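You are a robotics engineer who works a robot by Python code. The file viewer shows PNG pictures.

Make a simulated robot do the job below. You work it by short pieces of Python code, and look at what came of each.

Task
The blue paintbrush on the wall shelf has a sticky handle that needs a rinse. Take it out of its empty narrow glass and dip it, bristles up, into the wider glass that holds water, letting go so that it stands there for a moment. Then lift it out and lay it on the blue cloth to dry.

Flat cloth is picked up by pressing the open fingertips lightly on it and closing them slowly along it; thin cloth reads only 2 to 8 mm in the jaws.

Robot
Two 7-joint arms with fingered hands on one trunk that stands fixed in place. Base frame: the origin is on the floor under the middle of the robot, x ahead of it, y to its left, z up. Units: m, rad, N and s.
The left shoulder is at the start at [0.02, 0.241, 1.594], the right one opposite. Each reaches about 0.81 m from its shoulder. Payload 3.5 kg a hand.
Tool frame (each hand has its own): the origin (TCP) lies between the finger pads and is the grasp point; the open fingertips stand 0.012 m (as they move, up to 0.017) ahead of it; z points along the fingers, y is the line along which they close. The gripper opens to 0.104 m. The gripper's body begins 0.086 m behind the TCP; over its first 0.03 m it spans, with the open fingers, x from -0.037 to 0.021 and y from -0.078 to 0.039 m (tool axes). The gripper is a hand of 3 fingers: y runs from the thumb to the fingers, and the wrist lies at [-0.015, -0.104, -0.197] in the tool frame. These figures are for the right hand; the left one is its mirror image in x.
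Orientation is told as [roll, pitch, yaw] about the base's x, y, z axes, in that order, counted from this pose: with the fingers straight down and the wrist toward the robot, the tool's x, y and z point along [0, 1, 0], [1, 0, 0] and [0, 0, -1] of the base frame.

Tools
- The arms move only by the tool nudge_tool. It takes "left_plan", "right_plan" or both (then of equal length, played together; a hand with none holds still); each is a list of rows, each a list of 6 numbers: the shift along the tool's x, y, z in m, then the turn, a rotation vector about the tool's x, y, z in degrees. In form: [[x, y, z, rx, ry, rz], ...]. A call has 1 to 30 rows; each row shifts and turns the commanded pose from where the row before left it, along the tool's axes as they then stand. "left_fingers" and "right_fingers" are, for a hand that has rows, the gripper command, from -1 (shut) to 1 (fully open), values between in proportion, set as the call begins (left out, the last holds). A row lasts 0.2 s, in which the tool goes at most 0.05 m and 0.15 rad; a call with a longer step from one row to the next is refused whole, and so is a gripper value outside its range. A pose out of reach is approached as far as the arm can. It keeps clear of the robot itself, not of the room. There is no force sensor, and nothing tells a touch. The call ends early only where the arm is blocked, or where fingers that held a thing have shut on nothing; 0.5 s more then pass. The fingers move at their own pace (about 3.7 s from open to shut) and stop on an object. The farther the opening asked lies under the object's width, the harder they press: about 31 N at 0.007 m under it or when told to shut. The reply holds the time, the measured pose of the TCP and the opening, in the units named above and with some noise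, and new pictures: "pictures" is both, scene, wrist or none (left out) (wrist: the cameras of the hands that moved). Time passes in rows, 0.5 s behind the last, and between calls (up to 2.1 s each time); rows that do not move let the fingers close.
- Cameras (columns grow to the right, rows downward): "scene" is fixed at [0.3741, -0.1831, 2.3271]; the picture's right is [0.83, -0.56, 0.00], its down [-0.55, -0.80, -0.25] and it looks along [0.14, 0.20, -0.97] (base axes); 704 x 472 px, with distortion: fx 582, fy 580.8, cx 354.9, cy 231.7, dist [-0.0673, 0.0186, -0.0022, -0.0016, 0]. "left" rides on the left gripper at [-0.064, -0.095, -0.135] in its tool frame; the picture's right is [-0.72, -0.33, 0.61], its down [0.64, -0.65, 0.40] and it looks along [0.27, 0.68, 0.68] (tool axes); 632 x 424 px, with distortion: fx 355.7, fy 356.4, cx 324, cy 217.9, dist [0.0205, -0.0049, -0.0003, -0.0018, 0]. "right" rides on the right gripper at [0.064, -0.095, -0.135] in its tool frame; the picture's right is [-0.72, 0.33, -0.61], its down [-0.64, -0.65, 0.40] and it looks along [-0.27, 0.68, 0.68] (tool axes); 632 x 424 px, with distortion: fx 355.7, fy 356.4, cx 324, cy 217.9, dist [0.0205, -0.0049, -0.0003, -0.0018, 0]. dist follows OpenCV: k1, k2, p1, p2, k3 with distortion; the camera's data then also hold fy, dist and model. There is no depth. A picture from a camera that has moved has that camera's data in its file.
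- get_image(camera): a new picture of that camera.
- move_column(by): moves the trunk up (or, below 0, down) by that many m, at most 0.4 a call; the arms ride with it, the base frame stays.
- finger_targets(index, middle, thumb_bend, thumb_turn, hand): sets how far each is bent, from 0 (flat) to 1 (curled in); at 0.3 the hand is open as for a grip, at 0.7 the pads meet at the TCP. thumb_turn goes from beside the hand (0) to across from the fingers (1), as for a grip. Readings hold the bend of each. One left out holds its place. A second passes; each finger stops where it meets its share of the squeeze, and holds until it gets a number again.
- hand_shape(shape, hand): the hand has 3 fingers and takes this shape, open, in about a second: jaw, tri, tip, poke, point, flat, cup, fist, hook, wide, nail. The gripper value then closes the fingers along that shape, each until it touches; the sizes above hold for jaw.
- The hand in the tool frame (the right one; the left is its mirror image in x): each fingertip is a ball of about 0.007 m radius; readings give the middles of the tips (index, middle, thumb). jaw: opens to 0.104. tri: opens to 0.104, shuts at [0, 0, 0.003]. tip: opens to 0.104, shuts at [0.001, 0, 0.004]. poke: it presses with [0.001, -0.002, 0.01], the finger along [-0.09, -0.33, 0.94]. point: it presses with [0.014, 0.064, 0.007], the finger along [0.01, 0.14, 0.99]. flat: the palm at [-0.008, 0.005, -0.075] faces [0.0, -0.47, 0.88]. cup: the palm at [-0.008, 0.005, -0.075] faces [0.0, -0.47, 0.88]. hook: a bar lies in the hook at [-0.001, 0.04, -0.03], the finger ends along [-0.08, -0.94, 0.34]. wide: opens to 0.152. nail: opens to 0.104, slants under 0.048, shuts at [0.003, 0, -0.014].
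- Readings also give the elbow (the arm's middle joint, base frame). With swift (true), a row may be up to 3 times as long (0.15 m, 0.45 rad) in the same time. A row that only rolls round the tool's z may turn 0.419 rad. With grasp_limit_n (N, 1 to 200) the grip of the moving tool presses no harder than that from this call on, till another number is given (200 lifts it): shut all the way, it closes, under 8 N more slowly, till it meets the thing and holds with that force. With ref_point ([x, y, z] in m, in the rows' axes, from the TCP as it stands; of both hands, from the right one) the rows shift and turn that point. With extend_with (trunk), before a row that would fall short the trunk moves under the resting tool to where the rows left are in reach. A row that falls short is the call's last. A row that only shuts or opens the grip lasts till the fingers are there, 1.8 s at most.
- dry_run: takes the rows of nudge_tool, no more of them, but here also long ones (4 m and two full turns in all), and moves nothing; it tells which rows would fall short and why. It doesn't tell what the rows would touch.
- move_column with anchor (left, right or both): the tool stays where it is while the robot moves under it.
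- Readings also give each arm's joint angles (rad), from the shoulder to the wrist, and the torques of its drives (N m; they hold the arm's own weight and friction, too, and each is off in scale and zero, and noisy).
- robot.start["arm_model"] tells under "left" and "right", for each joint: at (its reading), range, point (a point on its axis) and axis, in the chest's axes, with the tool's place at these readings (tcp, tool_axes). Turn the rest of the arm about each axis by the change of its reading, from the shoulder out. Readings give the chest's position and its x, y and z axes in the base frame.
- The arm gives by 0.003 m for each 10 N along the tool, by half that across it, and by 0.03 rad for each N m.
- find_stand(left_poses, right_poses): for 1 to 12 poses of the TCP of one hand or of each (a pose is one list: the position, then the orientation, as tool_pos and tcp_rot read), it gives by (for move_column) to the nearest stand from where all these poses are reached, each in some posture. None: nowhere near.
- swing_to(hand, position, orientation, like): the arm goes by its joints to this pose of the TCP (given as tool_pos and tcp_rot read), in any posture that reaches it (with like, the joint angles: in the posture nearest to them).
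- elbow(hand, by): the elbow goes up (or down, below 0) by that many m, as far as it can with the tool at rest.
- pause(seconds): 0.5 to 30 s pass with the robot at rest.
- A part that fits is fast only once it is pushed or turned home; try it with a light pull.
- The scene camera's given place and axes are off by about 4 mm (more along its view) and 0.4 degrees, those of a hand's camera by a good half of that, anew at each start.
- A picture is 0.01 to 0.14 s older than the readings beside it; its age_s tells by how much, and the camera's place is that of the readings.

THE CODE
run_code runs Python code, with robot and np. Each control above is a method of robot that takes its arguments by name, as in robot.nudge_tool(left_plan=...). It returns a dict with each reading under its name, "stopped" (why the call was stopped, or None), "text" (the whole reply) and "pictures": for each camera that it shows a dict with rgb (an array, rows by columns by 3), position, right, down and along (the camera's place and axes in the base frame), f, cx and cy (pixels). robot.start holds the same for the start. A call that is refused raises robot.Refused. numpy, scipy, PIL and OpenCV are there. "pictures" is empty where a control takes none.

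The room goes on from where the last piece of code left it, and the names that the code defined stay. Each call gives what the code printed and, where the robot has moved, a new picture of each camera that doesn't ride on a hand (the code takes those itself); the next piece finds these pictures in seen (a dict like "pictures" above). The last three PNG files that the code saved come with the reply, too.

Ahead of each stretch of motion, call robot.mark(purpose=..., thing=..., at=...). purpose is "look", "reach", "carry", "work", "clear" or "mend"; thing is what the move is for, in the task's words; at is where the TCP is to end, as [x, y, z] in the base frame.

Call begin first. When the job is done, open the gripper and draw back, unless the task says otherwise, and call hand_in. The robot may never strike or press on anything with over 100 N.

Request:
begin()

```text
The code runs in /workdir/runs/start0.
t: 0.0
left_tool_pos: [0.4151, 0.1394, 1.7139]
left_tcp_rot: [-0.003, -0.001, 0.0]
left_gripper_width: 0.1036
left_shape: jaw
left_bend: [0.3, 0.3, 0.3, 0.97]
left_fingertips: [[-0.0068, 0.0586, 0.0029], [0.0103, 0.0594, 0.0044], [0.0, -0.0592, 0.002]]
left_joint angles: [2.311, 0.579, -1.449, 1.642, -1.48, 1.738, -2.065]
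left_joint torques: [10.5, -0.99, 4.35, -2.38, -0.49, -0.3, -0.03]
left_elbow: [0.2169, 0.3815, 1.7778]
right_tool_pos: [0.3487, -0.2166, 1.7449]
right_tcp_rot: [0.0, -0.001, -0.001]
right_gripper_width: 0.1036
right_shape: jaw
right_bend: [0.3, 0.3, 0.3, 0.97]
right_fingertips: [[0.0059, 0.0574, 0.0028], [-0.0115, 0.0584, 0.0035], [0.0, -0.0593, 0.0017]]
right_joint angles: [2.262, 0.768, -1.147, 1.761, 1.698, -2.011, 1.028]
right_joint torques: [8.39, -2.98, 3.64, -2.05, -0.38, 0.42, 0.0]
right_elbow: [0.1952, -0.4297, 1.7507]
trunk travel left (down, up): [-0.688, 0.066]
chest position: [0.0003, 0.0001, 1.5939]
chest axes: [[1.0, 0.0, -0.0011], [0.0, 1.0, 0.0], [0.0011, 0.0, 1.0]]
at 0 s; pictures: scene
```

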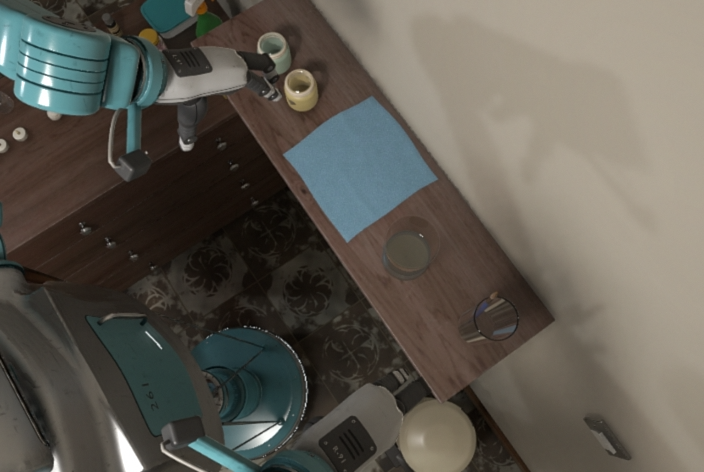

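```python
from PIL import Image
import cv2, json
print(robot.start.keys())
print(json.dumps(robot.start['arm_model']))
P={}
for c in ['scene','left','right']:
    r=robot.get_image(camera=c)
    p=r['pictures'][c]
    P[c]=p
    print(c,{k:v for k,v in p.items() if k!='rgb'})
    Image.fromarray(p['rgb']).resize((p['rgb'].shape[1]*2,p['rgb'].shape[0]*2),Image.LANCZOS).save(f'{c}0.png')
print([m for m in dir(robot) if not m.startswith('_')])
```

```text
dict_keys(['stopped', 'text', 't', 'left_tool_pos', 'left_tcp_rot', 'left_gripper_width', 'left_shape', 'left_bend', 'left_fingertips', 'left_joint angles', 'left_joint torques', 'left_elbow', 'right_tool_pos', 'right_tcp_rot', 'right_gripper_width', 'right_shape', 'right_bend', 'right_fingertips', 'right_joint angles', 'right_joint torques', 'right_elbow', 'trunk travel left (down, up)', 'chest position', 'chest axes', 'pictures', 'arm_model'])
{"left": {"at": [2.31082, 0.57997, -1.44793, 1.64201, -1.47934, 1.73782, -2.06507], "range": [[-1.15192, 2.96706], [-0.40143, 2.56563], [-2.56563, 2.56563], [0.03491, 2.51327], [-2.86234, 2.86234], [-2.00713, 2.00713], [-3.00197, 3.00197]], "point": [[0.02, 0.1735, 0.0], [0.02, 0.2405, 0.0], [0.0759, 0.2901, 0.051], [0.2154, 0.3819, 0.1833], [0.2582, 0.3187, 0.2374], [0.3101, 0.1546, 0.3161], [0.3433, 0.1545, 0.2723]], "axis": [[0.0, -1.0, 0.0], [-0.6743, 0.0, 0.7384], [-0.6177, -0.548, -0.5641], [0.7188, -0.1025, -0.6876], [-0.2742, 0.8671, -0.4159], [0.7018, 0.4761, 0.5298], [-0.6027, 0.0004, 0.798]], "slides": [false, false, false, false, false, false, false], "tcp": [0.4148, 0.1393, 0.119], "tool_axes": [[-0.0013, 1.0, -0.0015], [1.0, 0.0013, 0.0011], [0.0011, -0.0015, -1.0]]}, "right": {"at": [2.26264, 0.76777, -1.14686, 1.76104, 1.69786, -2.0101, 1.0287], "range": [[-1.15192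, 2.96706], [-0.40143, 2.56563], [-2.56563, 2.56563], [0.03491, 2.51327], [-2.86234, 2.86234], [-2.00713, 2.00713], [-3.00197, 3.00197]], "point": [[0.02, -0.1735, 0.0], [0.02, -0.2405, 0.0], [0.0701, -0.3034, 0.0415], [0.1935, -0.4312, 0.1591], [0.2207, -0.3781, 0.2313], [0.2427, -0.2313, 0.3488], [0.2759, -0.2313, 0.305]], "axis": [[0.0, -1.0, 0.0], [0.638, 0.0, -0.7701], [0.554, -0.6945, 0.459], [-0.8015, -0.296, 0.5196], [0.1162, 0.7753, 0.6208], [0.6834, -0.516, 0.5164], [0.6029, 0.0, -0.7978]], "slides": [false, false, false, false, false, false, false], "tcp": [0.3475, -0.2162, 0.1517], "tool_axes": [[0.0001, 1.0, 0.0001], [1.0, -0.0001, 0.0014], [0.0014, 0.0001, -1.0]]}}
scene {'position': array([ 0.3741, -0.1831,  2.3271]), 'right': array([ 0.8265, -0.563 ,  0.    ]), 'down': array([-0.5458, -0.8012, -0.2452]), 'along': array([ 0.1381,  0.2027, -0.9695]), 'f': 582.0, 'cx': 354.9, 'cy': 231.7, 'fy': 580.8, 'dist': array([-0.0673,  0.0186, -0.0022, -0.0016,  0.    ]), 'model': 'radial', 'age_s': 0.13}
left {'position': array([0.3209, 0.0751, 1.8483]), 'right': array([-0.3256, -0.7202, -0.6126]), 'down': array([-0.6536,  0.6397, -0.4046]), 'along': array([ 0.6832,  0.2686, -0.679 ]), 'f': 355.7, 'cx': 324.0, 'cy': 217.9, 'fy': 356.4, 'dist': array([ 0.0205, -0.0049, -0.0003, -0.0018,  0.    ]), 'model': 'radial', 'age_s': 0.107}
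right {'position': array([ 0.2538, -0.1506,  1.8801]), 'right': array([ 0.3251, -0.7205,  0.6126]), 'down': array([-0.6529, -0.6396, -0.4057]), 'along': array([ 0.684 , -0.268 , -0.6784]), 'f': 355.7, 'cx': 324.0, 'cy': 217.9, 'fy': 356.4, 'dist': array([ 0.0205, -0.0049, -0.0003, -0.0018,  0.    ]), 'model': 'radial', 'age_s': 0.115}
['Refused', 'start']
at 0 s; pictures: scene0.png, left0.png, right0.png
```

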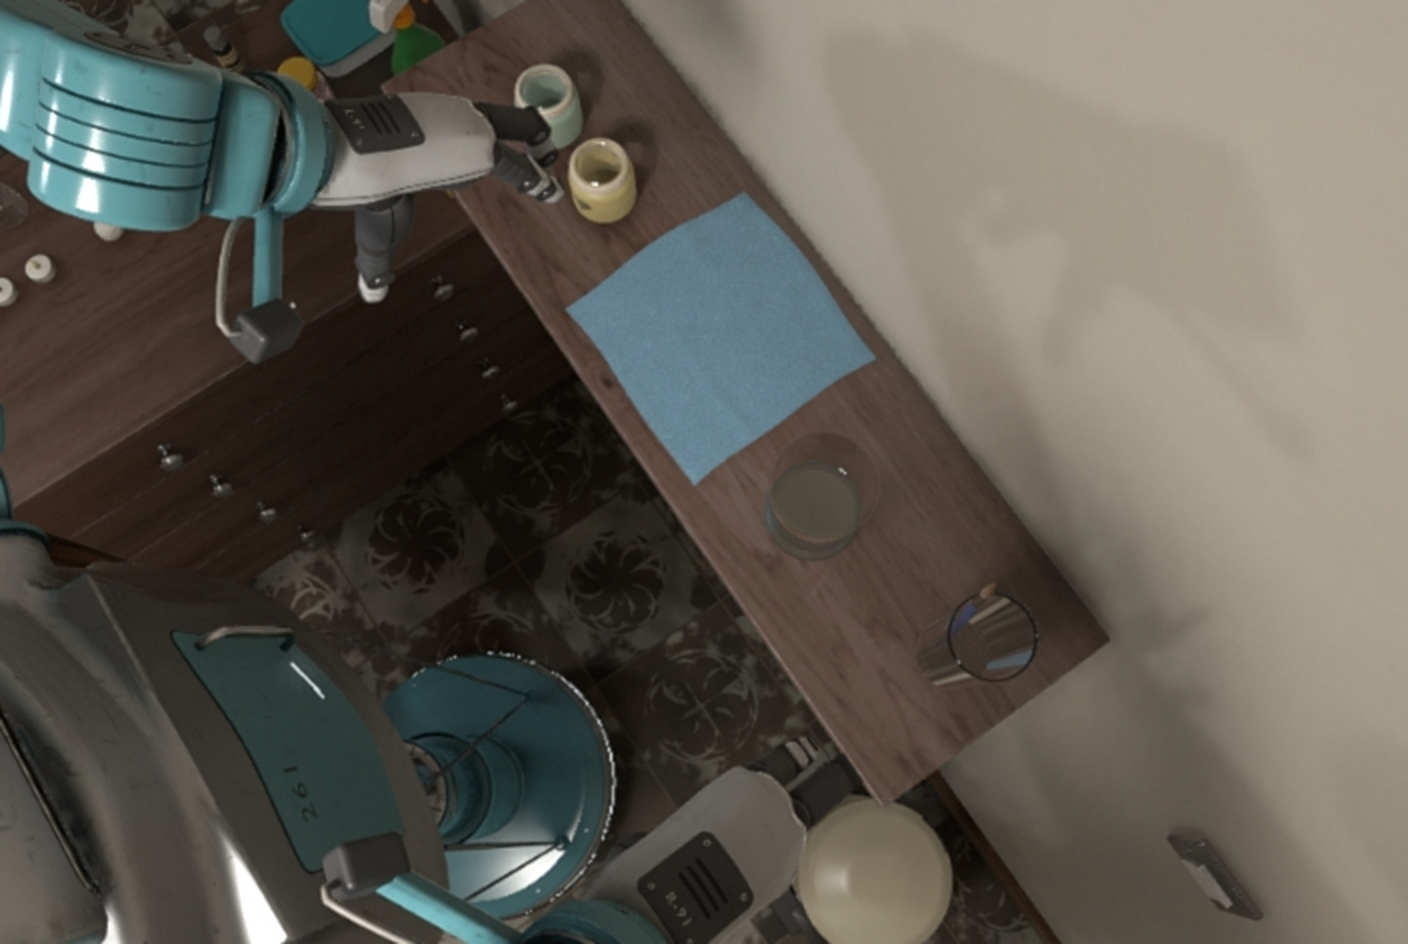

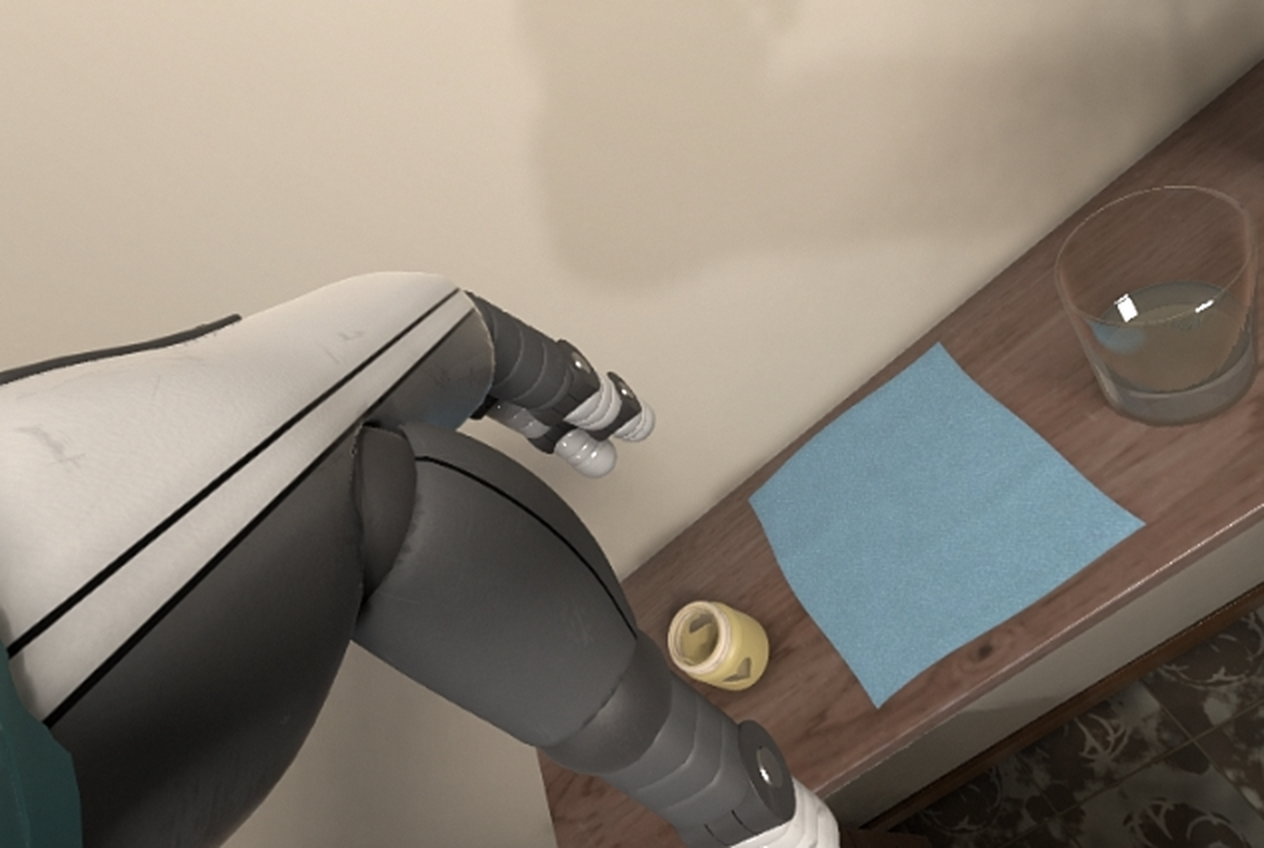

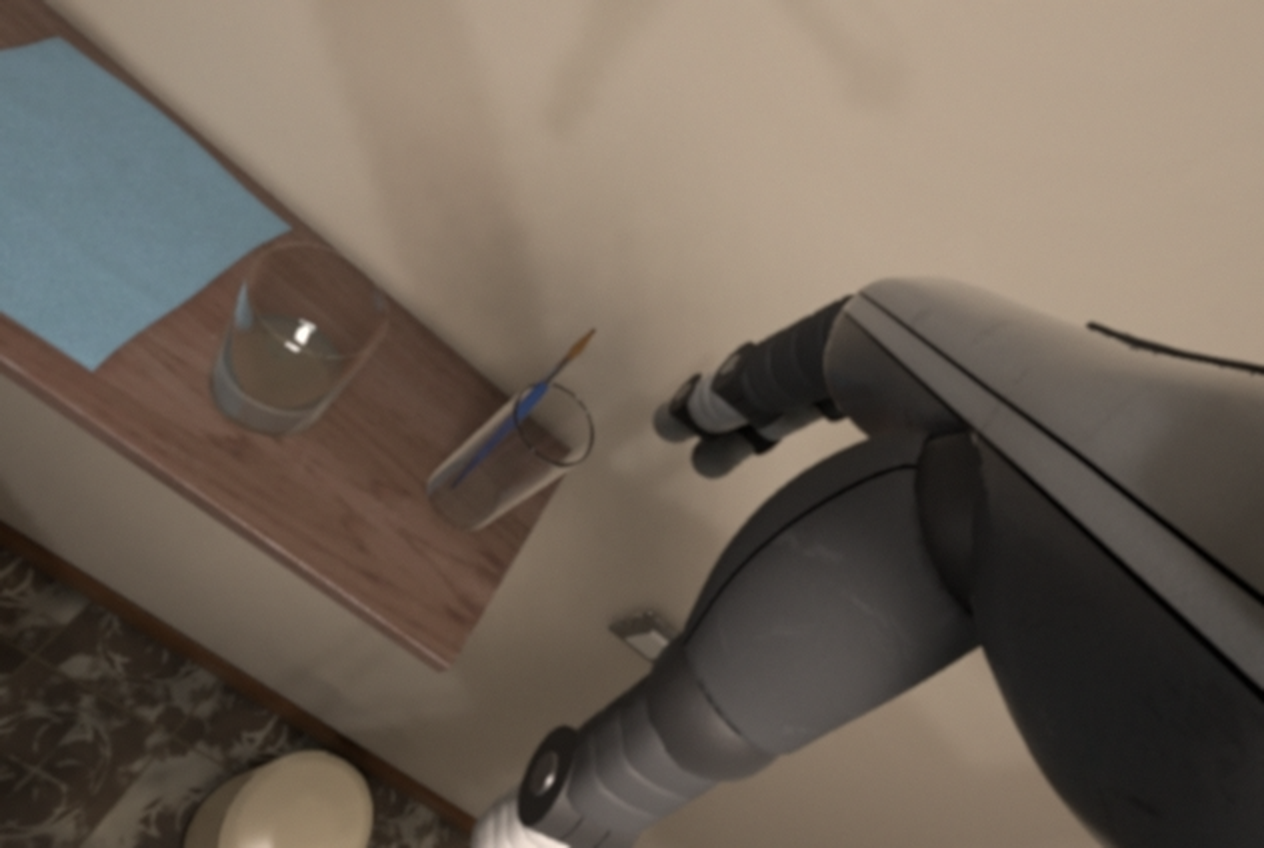

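```python
from scipy.spatial.transform import Rotation as Rot
from scipy.optimize import least_squares
np.set_printoptions(precision=4,suppress=True)
def KD(p):
    return np.array([[p['f'],0,p['cx']],[0,p['fy'],p['cy']],[0,0,1.]]),np.array(p['dist'],float)
def Rc(p):
    M=np.array([p['right'],p['down'],p['along']],float).T
    u,s,vt=np.linalg.svd(M); return u@vt
def ray(p,uv):
    K,D=KD(p)
    n=cv2.undistortPoints(np.array([[uv]],float),K,D)[0,0]
    d=Rc(p)@np.array([n[0],n[1],1]); return np.array(p['position'],float),d/np.linalg.norm(d)
def proj(p,X):
    K,D=KD(p); X=np.atleast_2d(np.array(X,float))
    c=(X-p['position'])@Rc(p)
    return cv2.projectPoints(c,np.zeros(3),np.zeros(3),K,D)[0][:,0]
def tri(obs):
    A=np.zeros((3,3));b=np.zeros(3);rs=[ray(p,uv) for p,uv in obs]
    for o,d in rs:
        M=np.eye(3)-np.outer(d,d);A+=M;b+=M@o
    X=np.linalg.solve(A,b)
    return X,[round(float(np.linalg.norm(np.cross(X-o,d))),4) for o,d in rs]
def onz(p,uv,z):
    o,d=ray(p,uv); return o+d*(z-o[2])/d[2]
def avg(c,n=6):
    ps=[robot.get_image(camera=c)['pictures'][c] for _ in range(n)]
    p=dict(ps[-1]); p['rgb']=np.mean([q['rgb'].astype(float) for q in ps],0).round().astype(np.uint8)
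    for k in ['position','right','down','along']: p[k]=np.mean([q[k] for q in ps],0)
    return p
def crop(p,box,s,name,marks=None,gain=1.0,grid=10):
    x0,y0,x1,y1=box
    a=np.clip(p['rgb'][y0:y1,x0:x1].astype(float)*gain,0,255).astype(np.uint8)
    a=cv2.resize(a,None,fx=s,fy=s,interpolation=cv2.INTER_CUBIC)
    f=lambda u,v:(int(round((u-x0+.5)*s-.5)),int(round((v-y0+.5)*s-.5)))
    for u in range(-(-x0//grid)*grid,x1,grid):
        q=f(u,y0);cv2.line(a,(q[0],0),(q[0],8),(255,255,0),1);cv2.putText(a,str(u),(q[0]-12,20),0,.4,(255,255,0),1)
    for v in range(-(-y0//grid)*grid,y1,grid):
        q=f(x0,v);cv2.line(a,(0,q[1]),(8,q[1]),(255,255,0),1);cv2.putText(a,str(v),(10,q[1]+4),0,.4,(255,255,0),1)
    if marks is not None:
        for u,v in marks:
            if abs(u)<5000 and abs(v)<5000: cv2.circle(a,f(u,v),1,(255,0,0),-1)
    Image.fromarray(a).save(name)
for c in P: P[c]=avg(c)
print(robot.get_image(camera='scene')['text'])
crop(P['scene'],(370,200,560,360),6,'a.png',gain=1.6)
crop(P['right'],(90,105,320,280),5,'b.png',gain=1.4)
crop(P['left'],(500,70,632,230),6,'c.png',gain=1.3)
```

```text
taken
at 0 s; pictures: a.png, b.png, c.png
```

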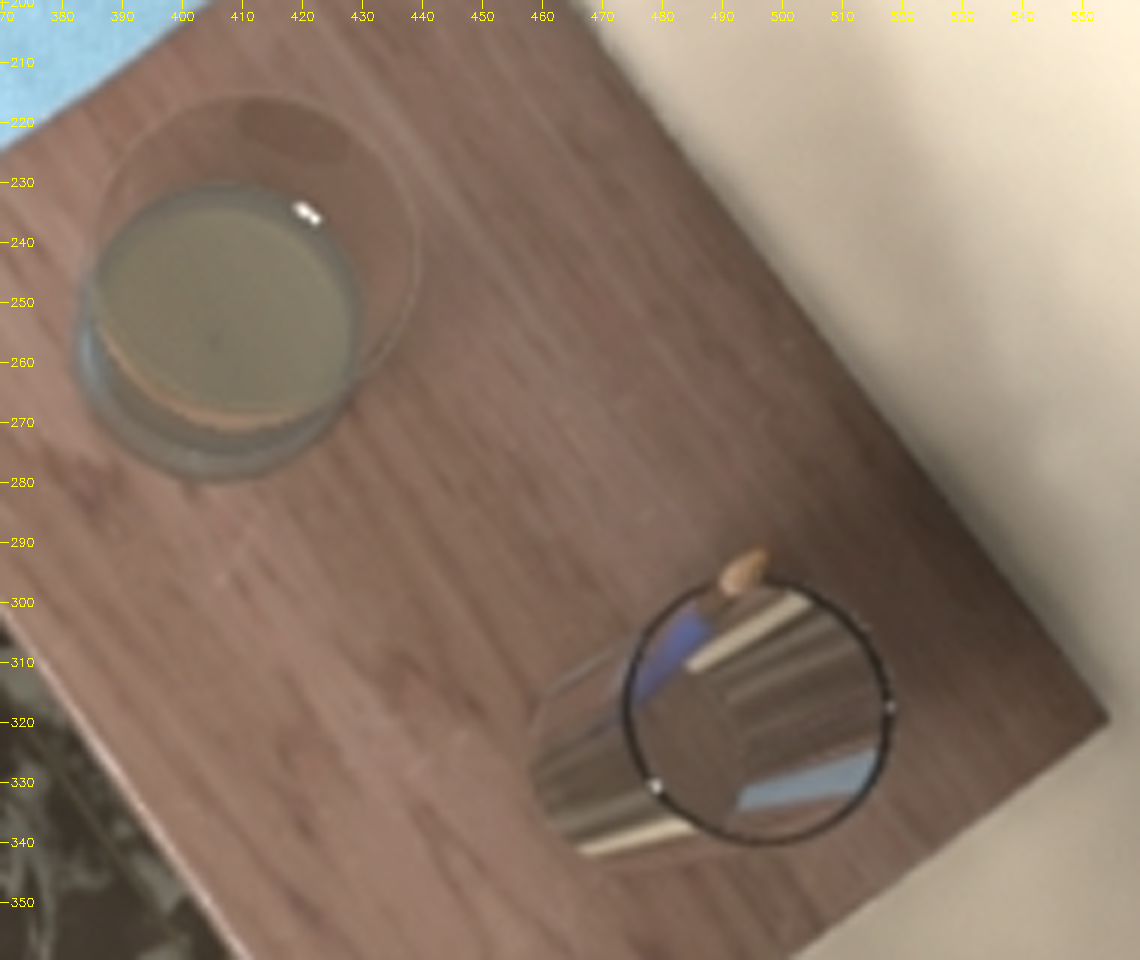

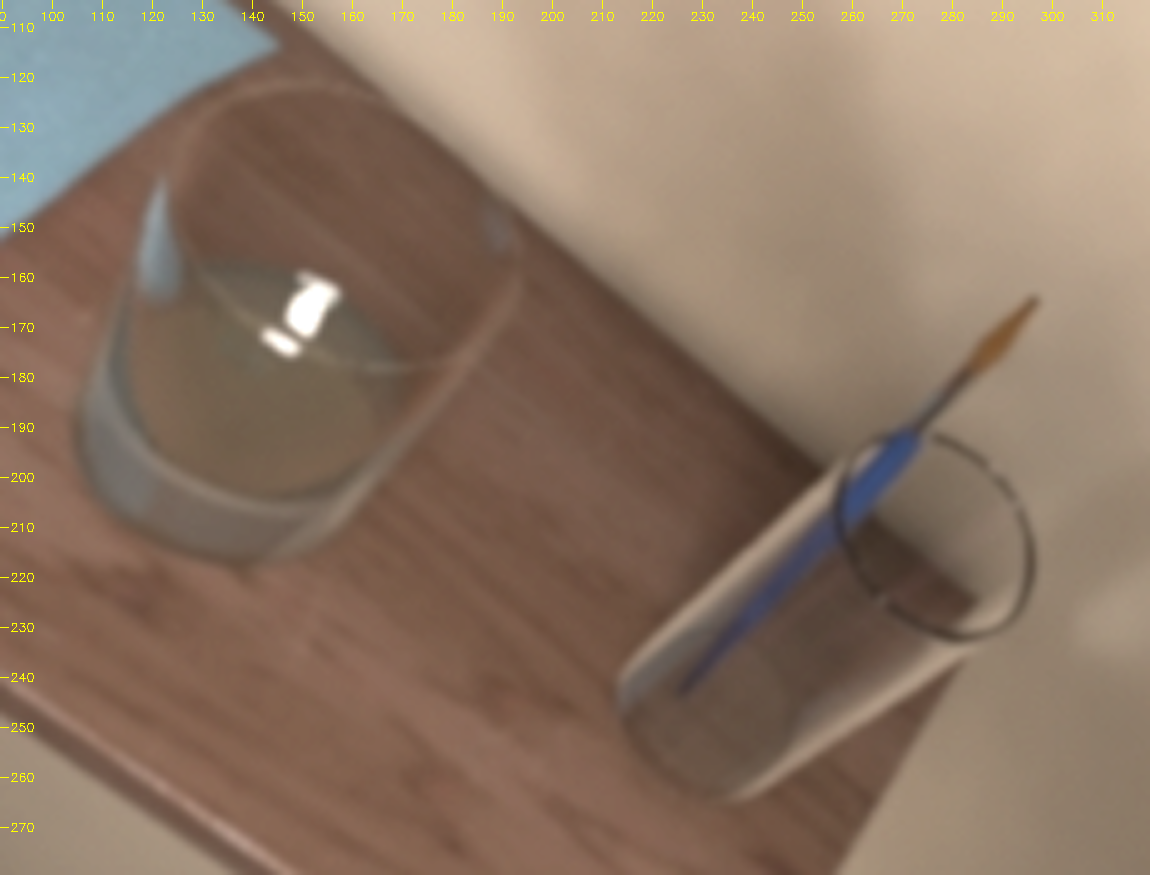

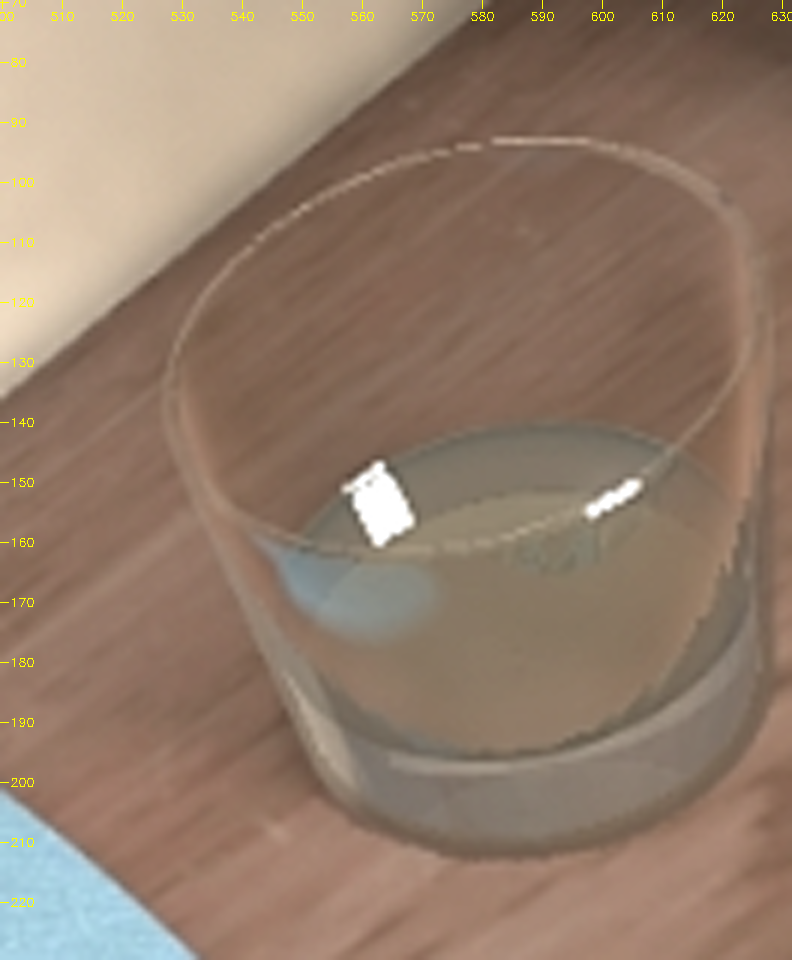

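```python
S,L,R_=P['scene'],P['left'],P['right']
h=lambda u,v:(u/2-.25,v/2-.25)
def cc(box,s): return lambda u,v:((u+.5)/s-.5+box[0],(v+.5)/s-.5+box[1])
a=cc((370,200),6);b=cc((90,105),5);c=cc((500,70),6)
print('cloth near right',tri([(S,h(695,485)),(L,h(1145,524)),(R_,h(93,371))]))
print('cloth far right',tri([(S,h(876,358)),(L,h(938,343)),(R_,h(292,228))]))
print('cloth far left',tri([(S,h(745,193)),(L,h(748,499)),(R_,h(59,37))]))
print('cloth near left',tri([(S,h(567,310)),(L,h(877,709))]))
print('shelf near right',tri([(S,h(884,805)),(R_,h(449,662))]))
print('tip',tri([(S,a(765,550)),(R_,b(1038,297))]))
print('bristle base',tri([(S,a(728,588)),(R_,b(972,369))]))
print('blue top',tri([(S,a(698,620)),(R_,b(912,434))]))
print('bottom',tri([(S,a(578,745)),(R_,b(680,696))]))
def fitc(obs,x0):
    def res(x):
        return np.array([np.linalg.norm(onz(p,uv,x[2])[:2]-x[:2])-x[3] for p,uv in obs])
    r=least_squares(res,x0); return r.x,np.abs(r.fun).max()
ob=[(S,a(*q)) for q in [(627,708),(890,708),(760,843),(770,578),(657,787),(850,805),(665,615),(855,618)]]+[(R_,b(*q)) for q in [(838,510),(885,601),(965,637),(1032,560),(1000,478),(935,436),(860,453),(1015,618)]]
print('narrow rim',fitc(ob,[.55,-.25,1.6,.03]))
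ob=[(S,a(*q)) for q in [(255,94),(421,255),(385,350),(260,418),(130,360),(95,250),(140,143),(375,143)]]+[(R_,b(*q)) for q in [(300,84),(220,110),(170,200),(215,290),(380,368),(450,360),(520,270),(385,100)]]+[(L,c(*q)) for q in [(530,140),(300,210),(170,380),(230,512),(410,552),(612,498),(750,330),(700,180)]]
print('wide rim',fitc(ob,[.55,-.1,1.6,.04]))
ob=[(S,a(*q)) for q in [(75,345),(210,484),(115,445),(310,445)]]+[(R_,b(*q)) for q in [(75,440),(130,530),(240,565),(320,540)]]+[(L,c(*q)) for q in [(340,805),(490,860),(650,825),(755,740)]]
print('wide base',fitc(ob,[.55,-.1,1.5,.04]))
ob=[(S,a(*q)) for q in [(220,182),(360,315),(220,455),(125,222),(320,222)]]+[(R_,b(*q)) for q in [(240,260),(400,350),(290,500),(170,465)]]+[(L,c(*q)) for q in [(540,422),(400,455),(670,450),(480,760),(650,712),(360,735)]]
print('water',fitc(ob,[.55,-.1,1.5,.04]))
```

```text
cloth near right (array([0.4873, 0.0113, 1.3524]), [0.0043, 0.0047, 0.0011])
cloth far right (array([0.6862, 0.0162, 1.3525]), [0.003, 0.0045, 0.0016])
cloth far left (array([0.6817, 0.215 , 1.3551]), [0.0019, 0.0029, 0.0024])
cloth near left (array([0.4893, 0.2196, 1.3257]), [0.0017, 0.0017])
shelf near right (array([ 0.4689, -0.298 ,  1.3393]), [0.0015, 0.0015])
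tip (array([ 0.5843, -0.1992,  1.5915]), [0.0025, 0.0025])
bristle base (array([ 0.5811, -0.2014,  1.5613]), [0.002, 0.002])
blue top (array([ 0.5794, -0.2037,  1.5299]), [0.0017, 0.0017])
bottom (array([ 0.5726, -0.2163,  1.3698]), [0.0017, 0.0017])
narrow rim (array([ 0.5864, -0.2305,  1.4993,  0.0318]), np.float64(0.0035604819444553723))
wide rim (array([ 0.5542, -0.0684,  1.4788,  0.0414]), np.float64(0.004621295869455033))
wide base (array([ 0.5529, -0.0673,  1.3491,  0.0371]), np.float64(0.005610242417923628))
water (array([ 0.5547, -0.0665,  1.3959,  0.0389]), np.float64(0.004003360832510426))
at 0 s; pictures: none, as the robot has not moved
```

```python
R0=np.array([[0,1,0],[1,0,0],[0,0,-1.]]).T
def rpy2R(r): return Rot.from_euler('xyz',r).as_matrix()@R0
def R2rpy(R): return Rot.from_matrix(R@R0.T).as_euler('xyz')
st=robot.start
def pose(r,hd='right'): return np.array(r[hd+'_tool_pos']),rpy2R(r[hd+'_tcp_rot'])
def tips(r,hd='right'):
    p,R=pose(r,hd); return p+np.array(r[hd+'_fingertips'])@R.T
def ball(p,X,r=0.007,n=24):
    d=X-p['position'];d/=np.linalg.norm(d);e=np.cross(d,[0.3,0.1,1]);e/=np.linalg.norm(e);f=np.cross(d,e)
    return proj(p,[X+r*(np.cos(t)*e+np.sin(t)*f) for t in np.linspace(0,6.283,n)])
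crop(R_,(300,140,450,260),7,'a.png',np.vstack([ball(R_,X) for X in tips(st)]),gain=1.4)
crop(L,(220,140,350,260),7,'b.png',np.vstack([ball(L,X) for X in tips(st,'left')]),gain=1.1)
crop(S,(160,30,320,170),6,'c.png',np.vstack([ball(S,X) for X in tips(st,'left')]),gain=1.4)
def side(phi,up=(0,0,1)):
    x=np.array(up,float);x/=np.linalg.norm(x)
    z=np.array([np.cos(np.radians(phi)),np.sin(np.radians(phi)),0]);z-=x*(z@x);z/=np.linalg.norm(z)
    return np.array([x,np.cross(z,x),z]).T
def row(p0,Ra,p1,Rb):
    return list(map(float,np.r_[Ra.T@(np.array(p1)-p0),Rot.from_matrix(Ra.T@Rb).as_rotvec(degrees=True)]))
p0,Ra=pose(st)
for phi in [20,35,50,65]:
    Rg=side(phi,(0.05,0.08,1)); g=np.array([0.580,-0.203,1.542]); pre=g-0.09*Rg[:,2]+[0,0,0.01]
    r=robot.dry_run(right_plan=[row(p0,Ra,pre,Rg),row(pre,Rg,g,Rg),row(g,Rg,g+[0,0,.16],Rg),row(g+[0,0,.16],Rg,[.555,-.068,1.70],Rg),row(np.array([.555,-.068,1.70]),Rg,[.555,-.068,1.53],Rg)])
    print(phi,np.linalg.norm(row(p0,Ra,pre,Rg)[3:]),r['text'])
```

```text
20 104.56723977062227 right hand would fall short: row 1 (row 1: joint 4 at its end (1 is at the shoulder); short by 0.084 m and 0.646 rad; another posture of the arm reaches the last pose; with extend_with the robot looks for a place from which the rows are in reach)
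right fingertips at the last pose, as now bent (base frame): [[0.577, -0.12, 1.539], [0.577, -0.122, 1.522], [0.536, -0.011, 1.527]]
35 97.4419499538555 every row is in reach
right fingertips at the last pose, as now bent (base frame): [[0.59, -0.113, 1.538], [0.591, -0.114, 1.521], [0.522, -0.018, 1.528]]
50 91.7199402292636 every row is in reach
right fingertips at the last pose, as now bent (base frame): [[0.601, -0.102, 1.537], [0.601, -0.103, 1.52], [0.51, -0.028, 1.529]]
65 87.70789029135693 every row is in reach
right fingertips at the last pose, as now bent (base frame): [[0.608, -0.089, 1.535], [0.609, -0.09, 1.518], [0.501, -0.041, 1.531]]
at 0 s; pictures: scene, a.png, b.png, c.png
```

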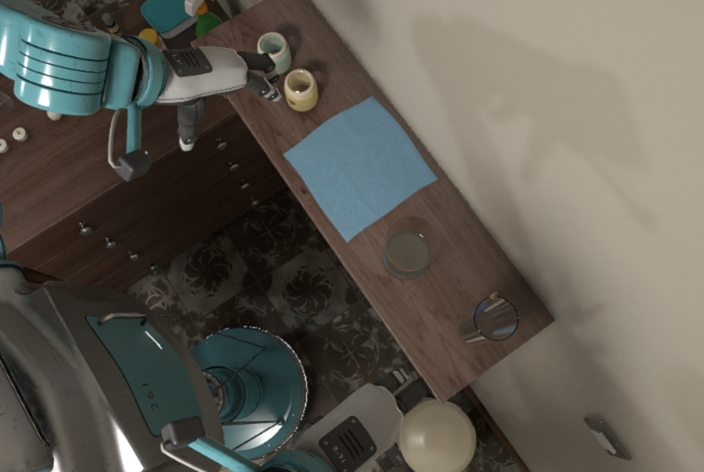

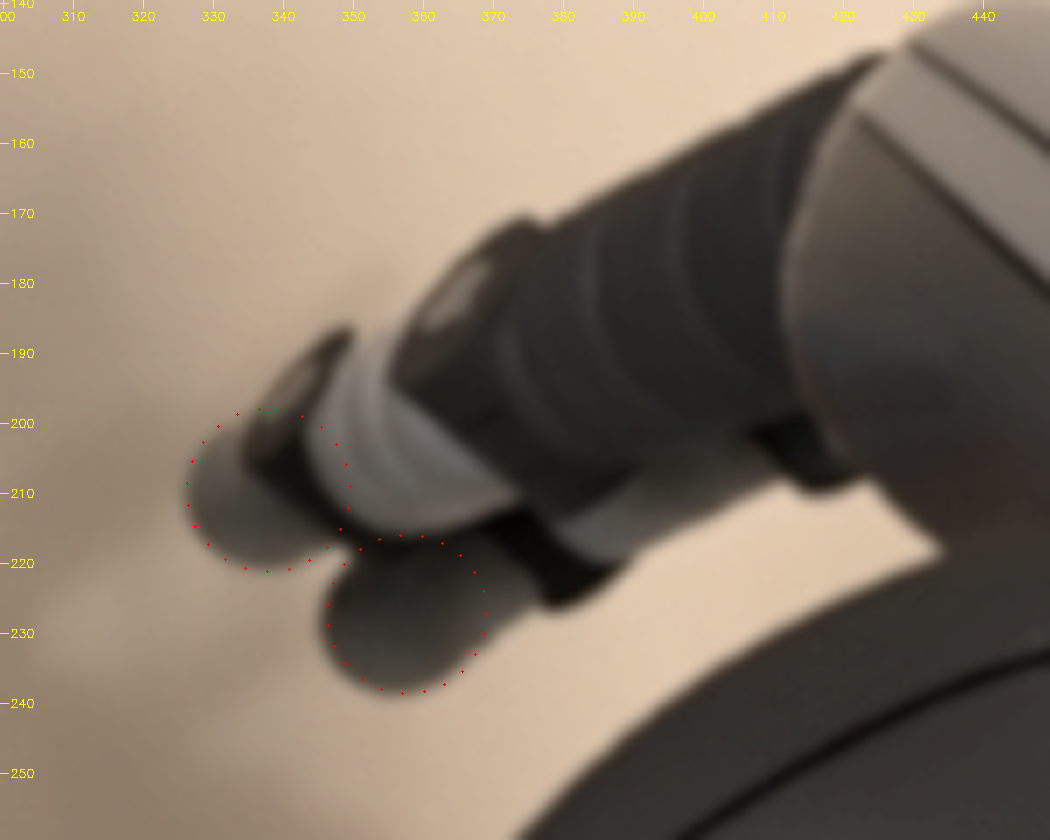

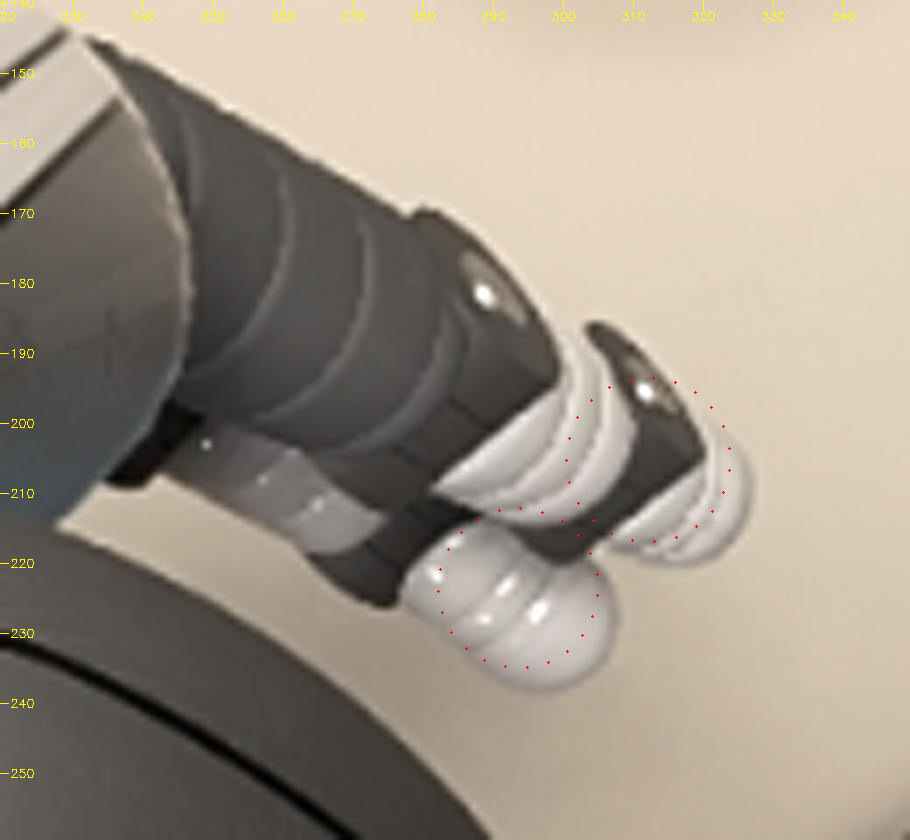

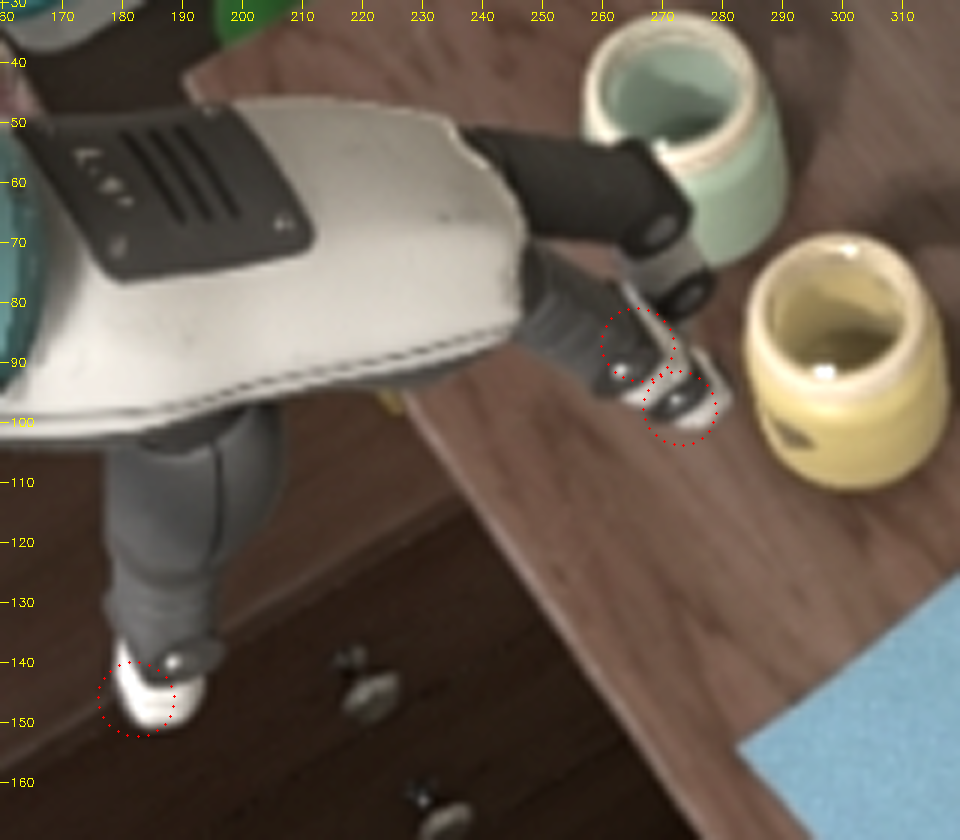

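```python
def corr(p,d):
    q=dict(p);M=Rc(p);q['position']=p['position']+M@d[:3];M=M@Rot.from_rotvec(d[3:]).as_matrix()
    q['right'],q['down'],q['along']=M.T;return q
tl=tips(st,'left');tr=tips(st)
known=[('S',tl[2],proj(S,tl[2])[0]+[3.2,-1.5]),('S',tl[0],proj(S,tl[0])[0]+[2.5,-2.3]),
 ('L',tl[0],proj(L,tl[0])[0]+[3.3,3.5]),('L',tl[1],proj(L,tl[1])[0]+[3,3.2]),
 ('R',tr[0],proj(R_,tr[0])[0]+[-.4,0]),('R',tr[1],proj(R_,tr[1])[0]+[-1,.2])]
pts={'nr':[('S',h(695,485)),('L',h(1145,524)),('R',h(93,371))],'fr':[('S',h(876,358)),('L',h(938,343)),('R',h(292,228))],
 'fl':[('S',h(745,193)),('L',h(748,499)),('R',h(59,37))],'nl':[('S',h(567,310)),('L',h(877,709))],'sh':[('S',h(884,805)),('R',h(449,662))],
 'tip':[('S',a(765,550)),('R',b(1038,297))],'bb':[('S',a(728,588)),('R',b(972,369))],'bt':[('S',a(698,620)),('R',b(912,434))],'bot':[('S',a(578,745)),('R',b(680,696))]}
circ={'nrim':[('S',a(*q)) for q in [(627,708),(890,708),(760,843),(770,578),(657,787),(850,805),(665,615),(855,618)]]+[('R',b(*q)) for q in [(838,510),(885,601),(965,637),(1032,560),(1000,478),(935,436),(860,453),(1015,618)]],
'wrim':[('S',a(*q)) for q in [(255,94),(421,255),(385,350),(260,418),(130,360),(95,250),(140,143),(375,143)]]+[('R',b(*q)) for q in [(300,84),(220,110),(170,200),(215,290),(380,368),(450,360),(520,270),(385,100)]]+[('L',c(*q)) for q in [(530,140),(300,210),(170,380),(230,512),(410,552),(612,498),(750,330),(700,180)]],
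'wbase':[('S',a(*q)) for q in [(75,345),(210,484),(115,445),(310,445)]]+[('R',b(*q)) for q in [(75,440),(130,530),(240,565),(320,540)]]+[('L',c(*q)) for q in [(340,805),(490,860),(650,825),(755,740)]],
'water':[('S',a(*q)) for q in [(220,182),(360,315),(220,455),(125,222),(320,222)]]+[('R',b(*q)) for q in [(240,260),(400,350),(290,500),(170,465)]]+[('L',c(*q)) for q in [(540,422),(400,455),(670,450),(480,760),(650,712),(360,735)]]}
C0={'S':S,'L':L,'R':R_}
x0=np.r_[np.zeros(18),np.concatenate([tri([(C0[k],uv) for k,uv in o])[0] for o in pts.values()]),np.concatenate([fitc([(C0[k],uv) for k,uv in o],[.55,-.1,1.45,.04])[0] for o in circ.values()])]
def res(x):
    C={k:corr(C0[k],x[6*i:6*i+6]) for i,k in enumerate('SLR')}
    r=list(x[:6]/[.004,.004,.006,.007,.007,.007])+list(x[6:18]/([.0025]*3+[.004]*3+[.0025]*3+[.004]*3))
    for k,X,uv in known:r+=list((proj(C[k],X)[0]-uv)/1.2)
    X=x[18:18+3*len(pts)].reshape(-1,3)
    for Xi,o in zip(X,pts.values()):
        for k,uv in o:r+=list((proj(C[k],Xi)[0]-uv)/.8)
    r+=list((X[:4,2]-X[:4,2].mean())/.002)+[(X[4,2]+.003-X[:4,2].mean())/.002]
    for ci,o in zip(x[18+3*len(pts):].reshape(-1,4),circ.values()):
        r+=[(np.linalg.norm(onz(C[k],uv,ci[2])[:2]-ci[:2])-ci[3])/.0012 for k,uv in o]
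    return np.array(r)
sol=least_squares(res,x0,x_scale=.003);x=sol.x
print(np.sqrt(np.mean(sol.fun**2)),x[:18].reshape(3,6))
DC=dict(zip(['scene','left','right'],x[:18].reshape(3,6)))
PT=dict(zip(pts,x[18:18+3*len(pts)].reshape(-1,3)));CI=dict(zip(circ,x[18+3*len(pts):].reshape(-1,4)))
for k in PT:print(k,PT[k])
for k in CI:print(k,CI[k])
Sc=corr(S,DC['scene'])
zs=PT['sh'][2]
print('shelf far corner',onz(Sc,h(1110,638),zs),onz(Sc,h(620,0),zs),'near left',onz(Sc,h(383,87),zs),'jar',onz(Sc,h(605,193),zs))
AM=st['arm_model']['right']
def fk(q,chest=np.array([0,0,1.594])):
    T=np.eye(4);ps=[]
    for i in range(7):
        pt=np.array(AM['point'][i]);ax=np.array(AM['axis'][i]);ax=ax/np.linalg.norm(ax)
        ps.append(T[:3,:3]@pt+T[:3,3]+chest)
        M=Rot.from_rotvec(ax*(q[i]-AM['at'][i])).as_matrix();Ti=np.eye(4);Ti[:3,:3]=M;Ti[:3,3]=pt-M@pt;T=T@Ti
    return T[:3,:3]@np.array(AM['tcp'])+T[:3,3]+chest,T[:3,:3]@np.array(AM['tool_axes']).T,ps
lo,hi=np.array(AM['range']).T
def ik(p,R,q0,w=.01,chest=np.array([0,0,1.594])):
    def f(q):
        a_,B,_=fk(q,chest);return np.r_[a_-p,.3*Rot.from_matrix(R.T@B).as_rotvec(),w*(q-q0)]
    r=least_squares(f,np.clip(q0,lo+1e-3,hi-1e-3),bounds=(lo,hi));return r.x,np.linalg.norm(r.fun[:6])
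for phi in [35,50,65]:
    Rg=side(phi,(0.05,0.08,1)); g=np.array([0.580,-0.203,1.542]); pre=g-0.07*Rg[:,2]+[0,0,0.01]
    q=np.array(AM['at']);rv=Rot.from_matrix(Ra.T@Rg).as_rotvec()
    print(phi)
    for i,t in enumerate(np.linspace(0,1,21)):
        q,e=ik(p0+(pre-p0)*t,Ra@Rot.from_rotvec(rv*t).as_matrix(),q)
        if i%5==0:print(q,round(e,4),fk(q)[2][3],fk(q)[2][5])
```

```text
0.4291531869329801 [[ 0.0004  0.0036 -0.0061 -0.0009 -0.0045  0.0052]
 [-0.0018 -0.0016 -0.0006  0.0021  0.0001 -0.0027]
 [ 0.0004 -0.0004  0.0008 -0.0015 -0.0002 -0.0018]]
nr [0.4837 0.009  1.3602]
fr [0.6807 0.0137 1.3601]
fl [0.6773 0.2115 1.3609]
nl [0.4804 0.2078 1.3599]
sh [ 0.4608 -0.2964  1.3572]
tip [ 0.578  -0.2007  1.5965]
bb [ 0.5743 -0.2028  1.5673]
bt [ 0.5723 -0.205   1.537 ]
bot [ 0.5635 -0.217   1.3834]
nrim [ 0.5791 -0.2313  1.5069  0.0313]
wrim [ 0.5505 -0.0701  1.4846  0.0409]
wbase [ 0.5495 -0.0688  1.3622  0.0388]
water [ 0.5496 -0.0691  1.4045  0.0378]
shelf far corner [ 0.697  -0.2972  1.3572] [0.6974 0.4507 1.3572] near left [0.4595 0.5001 1.3572] jar [0.5723 0.2854 1.3572]
35
[ 2.2623  0.7695 -1.1514  1.7609  1.6963 -2.0064  1.0267] 0.0 [ 0.1934 -0.4316  1.7528] [ 0.244  -0.2316  1.942 ]
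[ 2.0704  1.0237 -1.1248  2.0424  1.5379 -1.6781  1.3434] 0.0001 [ 0.1711 -0.4846  1.6906] [ 0.2477 -0.2759  1.8607]
[ 1.835   1.2439 -1.1652  2.282   1.2137 -1.3106  1.7477] 0.0001 [ 0.1346 -0.5177  1.6367] [ 0.2542 -0.2984  1.763 ]
[ 1.5381  1.32   -1.2619  2.4007  0.5929 -1.0804  2.3647] 0.0002 [ 0.1215 -0.5259  1.5994] [ 0.2703 -0.2962  1.6581]
[ 1.2093  1.1812 -1.3139  2.3206 -0.086  -1.1602  3.002 ] 0.0002 [ 0.1537 -0.509   1.5513] [ 0.3007 -0.2708  1.5563]
50
[ 2.2623  0.7695 -1.1514  1.7609  1.6963 -2.0064  1.0267] 0.0 [ 0.1934 -0.4316  1.7528] [ 0.244  -0.2316  1.942 ]
[ 2.0498  1.0298 -1.115   1.981   1.5891 -1.657   1.2579] 0.0001 [ 0.1715 -0.4858  1.687 ] [ 0.2609 -0.2898  1.8657]
[ 1.7994  1.2713 -1.1444  2.1574  1.389  -1.2026  1.5277] 0.0001 [ 0.1282 -0.521   1.6314] [ 0.2775 -0.33    1.7713]
[ 1.5203  1.395  -1.2393  2.2316  0.9166 -0.7452  2.0357] 0.0003 [ 0.0998 -0.5327  1.5993] [ 0.2986 -0.3475  1.6667]
[ 1.0932  1.3085 -1.1537  2.1561  0.0346 -0.6035  2.9273] 0.0004 [ 0.1172 -0.525   1.5568] [ 0.328  -0.3408  1.5608]
65
[ 2.2623  0.7695 -1.1514  1.7609  1.6963 -2.0064  1.0267] 0.0 [ 0.1934 -0.4316  1.7528] [ 0.244  -0.2316  1.942 ]
[ 2.0307  1.0243 -1.1085  1.9134  1.6373 -1.6472  1.1726] 0.0001 [ 0.1744 -0.4849  1.6848] [ 0.2759 -0.3015  1.8704]
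[ 1.7634  1.254  -1.1242  2.0108  1.5699 -1.1649  1.2959] 0.0001 [ 0.1339 -0.519   1.6289] [ 0.306  -0.3568  1.7786]
[ 1.502   1.3712 -1.2188  2.0094  1.463  -0.6042  1.4608] 0.0001 [ 0.1066 -0.5308  1.598 ] [ 0.3372 -0.3911  1.6734]
[ 1.0782  1.2922 -1.0894  1.8758  1.0213 -0.1396  1.9513] 0.0014 [ 0.1209 -0.5235  1.555 ] [ 0.3732 -0.4026  1.5636]
at 0 s; pictures: none, as the robot has not moved
```

```python
u=PT['tip']-PT['bot'];print(np.linalg.norm(u));u/=np.linalg.norm(u);print(u)
def chain(p,R,wps):
    rows=[]
    for p1,R1 in wps:
        rows.append(row(p,R,p1,R1));p,R=np.array(p1,float),R1
    return rows
W=np.array([.550,-.0695,1.372]);CC=np.mean([PT[k] for k in ['nr','fr','fl','nl']],0);print(CC)
for phi in [45,55,65]:
    Rg=side(phi,u);g=PT['bt']+u*0.012;pre=g-.07*Rg[:,2]+[0,0,.01]
    zh=np.array([np.cos(np.radians(phi)),np.sin(np.radians(phi)),0]);yh=np.array([zh[1],-zh[0],0])
    for nm,ld in [('away',zh),('thumb',-yh)]:
        ul=ld*np.sin(.37)+np.array([0,0,np.cos(.37)]);Rl=side(phi,ul);gl=W-.01*ld+.17*ul
        Rf=rpy2R([0,np.radians(-5),np.radians(45)]);gf=CC+Rf[:,0]*.06+[0,0,.012]
        wps=[(pre,Rg),(g,Rg),(g+[0,0,.15],Rg),(W+[0,0,.32],Rg),(gl,Rl),(gl+[0,0,.14],Rl),(gf+[0,0,.15],Rf),(gf,Rf)]
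        r=robot.dry_run(right_plan=chain(p0,Ra,wps));print(phi,nm,r['text'].split('\n')[0])
print(r.keys())
```

```text
0.21425705859425867
[0.0674 0.0762 0.9948]
[0.5805 0.1105 1.3603]
45 away every row is in reach
45 thumb every row is in reach
55 away every row is in reach
55 thumb every row is in reach
65 away every row is in reach
65 thumb every row is in reach
dict_keys(['stopped', 'text', 'every row is in reach', 'right fingertips at the last pose, as now bent (base frame)', 'pictures'])
at 0 s; pictures: scene
```

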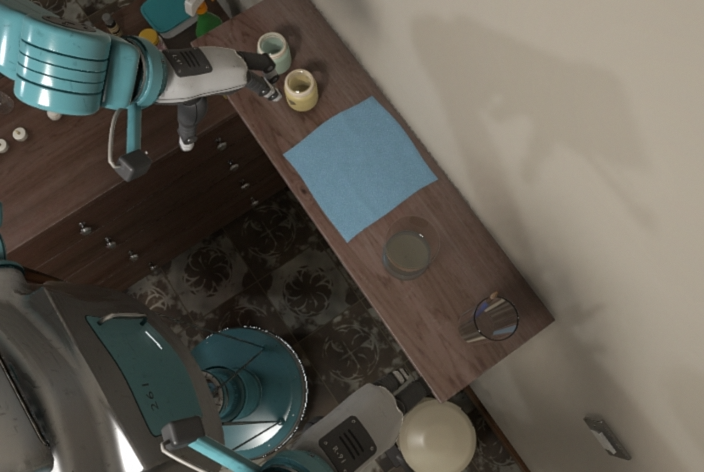

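```python
from scipy.spatial.transform import Slerp
from scipy.ndimage import gaussian_filter1d
cmd=[p0.copy(),Ra.copy()]
def plan(wps,v=.035,w=.12,start=None,minrows=2):
    p,R=start or cmd
    ps=np.array([p]+[q for q,_ in wps],float);Rs=Rot.from_matrix([R]+[q for _,q in wps])
    d=np.maximum(np.maximum(np.linalg.norm(np.diff(ps,axis=0),axis=1)/v,(Rs[:-1].inv()*Rs[1:]).magnitude()/w),1e-4)
    s=np.r_[0,np.cumsum(d)];n=max(minrows,int(np.ceil(s[-1]+1.5)))
    sp=np.ones(n);sp[0]=.5;sp[-1]=.35
    if n>3:sp[-2]=.7
    t=np.minimum(np.cumsum(sp)/sp.sum()*s[-1],s[-1]);sl=Slerp(s,Rs)
    return [(np.array([np.interp(k,s,ps[:,j]) for j in range(3)]),sl(k).as_matrix()) for k in t]
def show(r):
    for k in ['stopped','t','right_tool_pos','right_tcp_rot','right_gripper_width','right_bend','right_fingertips','right_joint angles','right_joint torques','right_elbow','chest position']:print(k,r.get(k))
    p,R=pose(r);print('err',p-cmd[0],Rot.from_matrix(cmd[1].T@R).as_rotvec())
def go(wps,v=.035,w=.12,**kw):
    global last
    ps=plan(wps,v,w);last=robot.nudge_tool(right_plan=chain(cmd[0],cmd[1],ps),**kw)
    cmd[:]=ps[-1];show(last);return last
def cam(c,n=4):return corr(avg(c,n),DC[c])
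Rg=side(55,u);g=PT['bt']+u*0.012;pre=g-.05*Rg[:,2]+[0,0,.003]
robot.mark(purpose='reach',thing='blue paintbrush',at=g.tolist())
go([(pre,Rg)],right_fingers=0.0)
R1=cam('right');S1=cam('scene')
bm=[PT[k] for k in ['tip','bb','bt','bot']]
crop(R1,(0,0,632,424),2,'a.png',proj(R1,bm),gain=1.3,grid=50)
crop(S1,(400,240,560,400),6,'b.png',np.vstack([proj(S1,bm)]+[ball(S1,X) for X in tips(last)]),gain=1.5)
print(proj(R1,bm))
```

```text
stopped None
t 3.5
right_tool_pos [0.5435, -0.244, 1.5571]
right_tcp_rot [1.473, 0.01, -0.609]
right_gripper_width 0.0508
right_bend [0.51, 0.51, 0.5, 1.0]
right_fingertips [[0.0061, 0.0317, 0.0032], [-0.0108, 0.0333, 0.0029], [0.0002, -0.0339, 0.0036]]
right_joint angles [1.084, 1.272, -1.121, 2.086, 0.152, -0.482, 2.817]
right_joint torques [8.92, 2.92, 7.04, 1.05, -0.46, 0.23, -0.04]
right_elbow [0.1256, -0.5201, 1.5525]
chest position [0.0004, 0.0001, 1.5937]
err [-0.0011  0.0009  0.0001] [ 0.0017  0.0034 -0.0017]
[[198.6385 260.6663]
 [239.9938 293.53  ]
 [280.0077 323.6675]
 [443.4356 444.8962]]
at 4 s; pictures: scene, a.png, b.png
```

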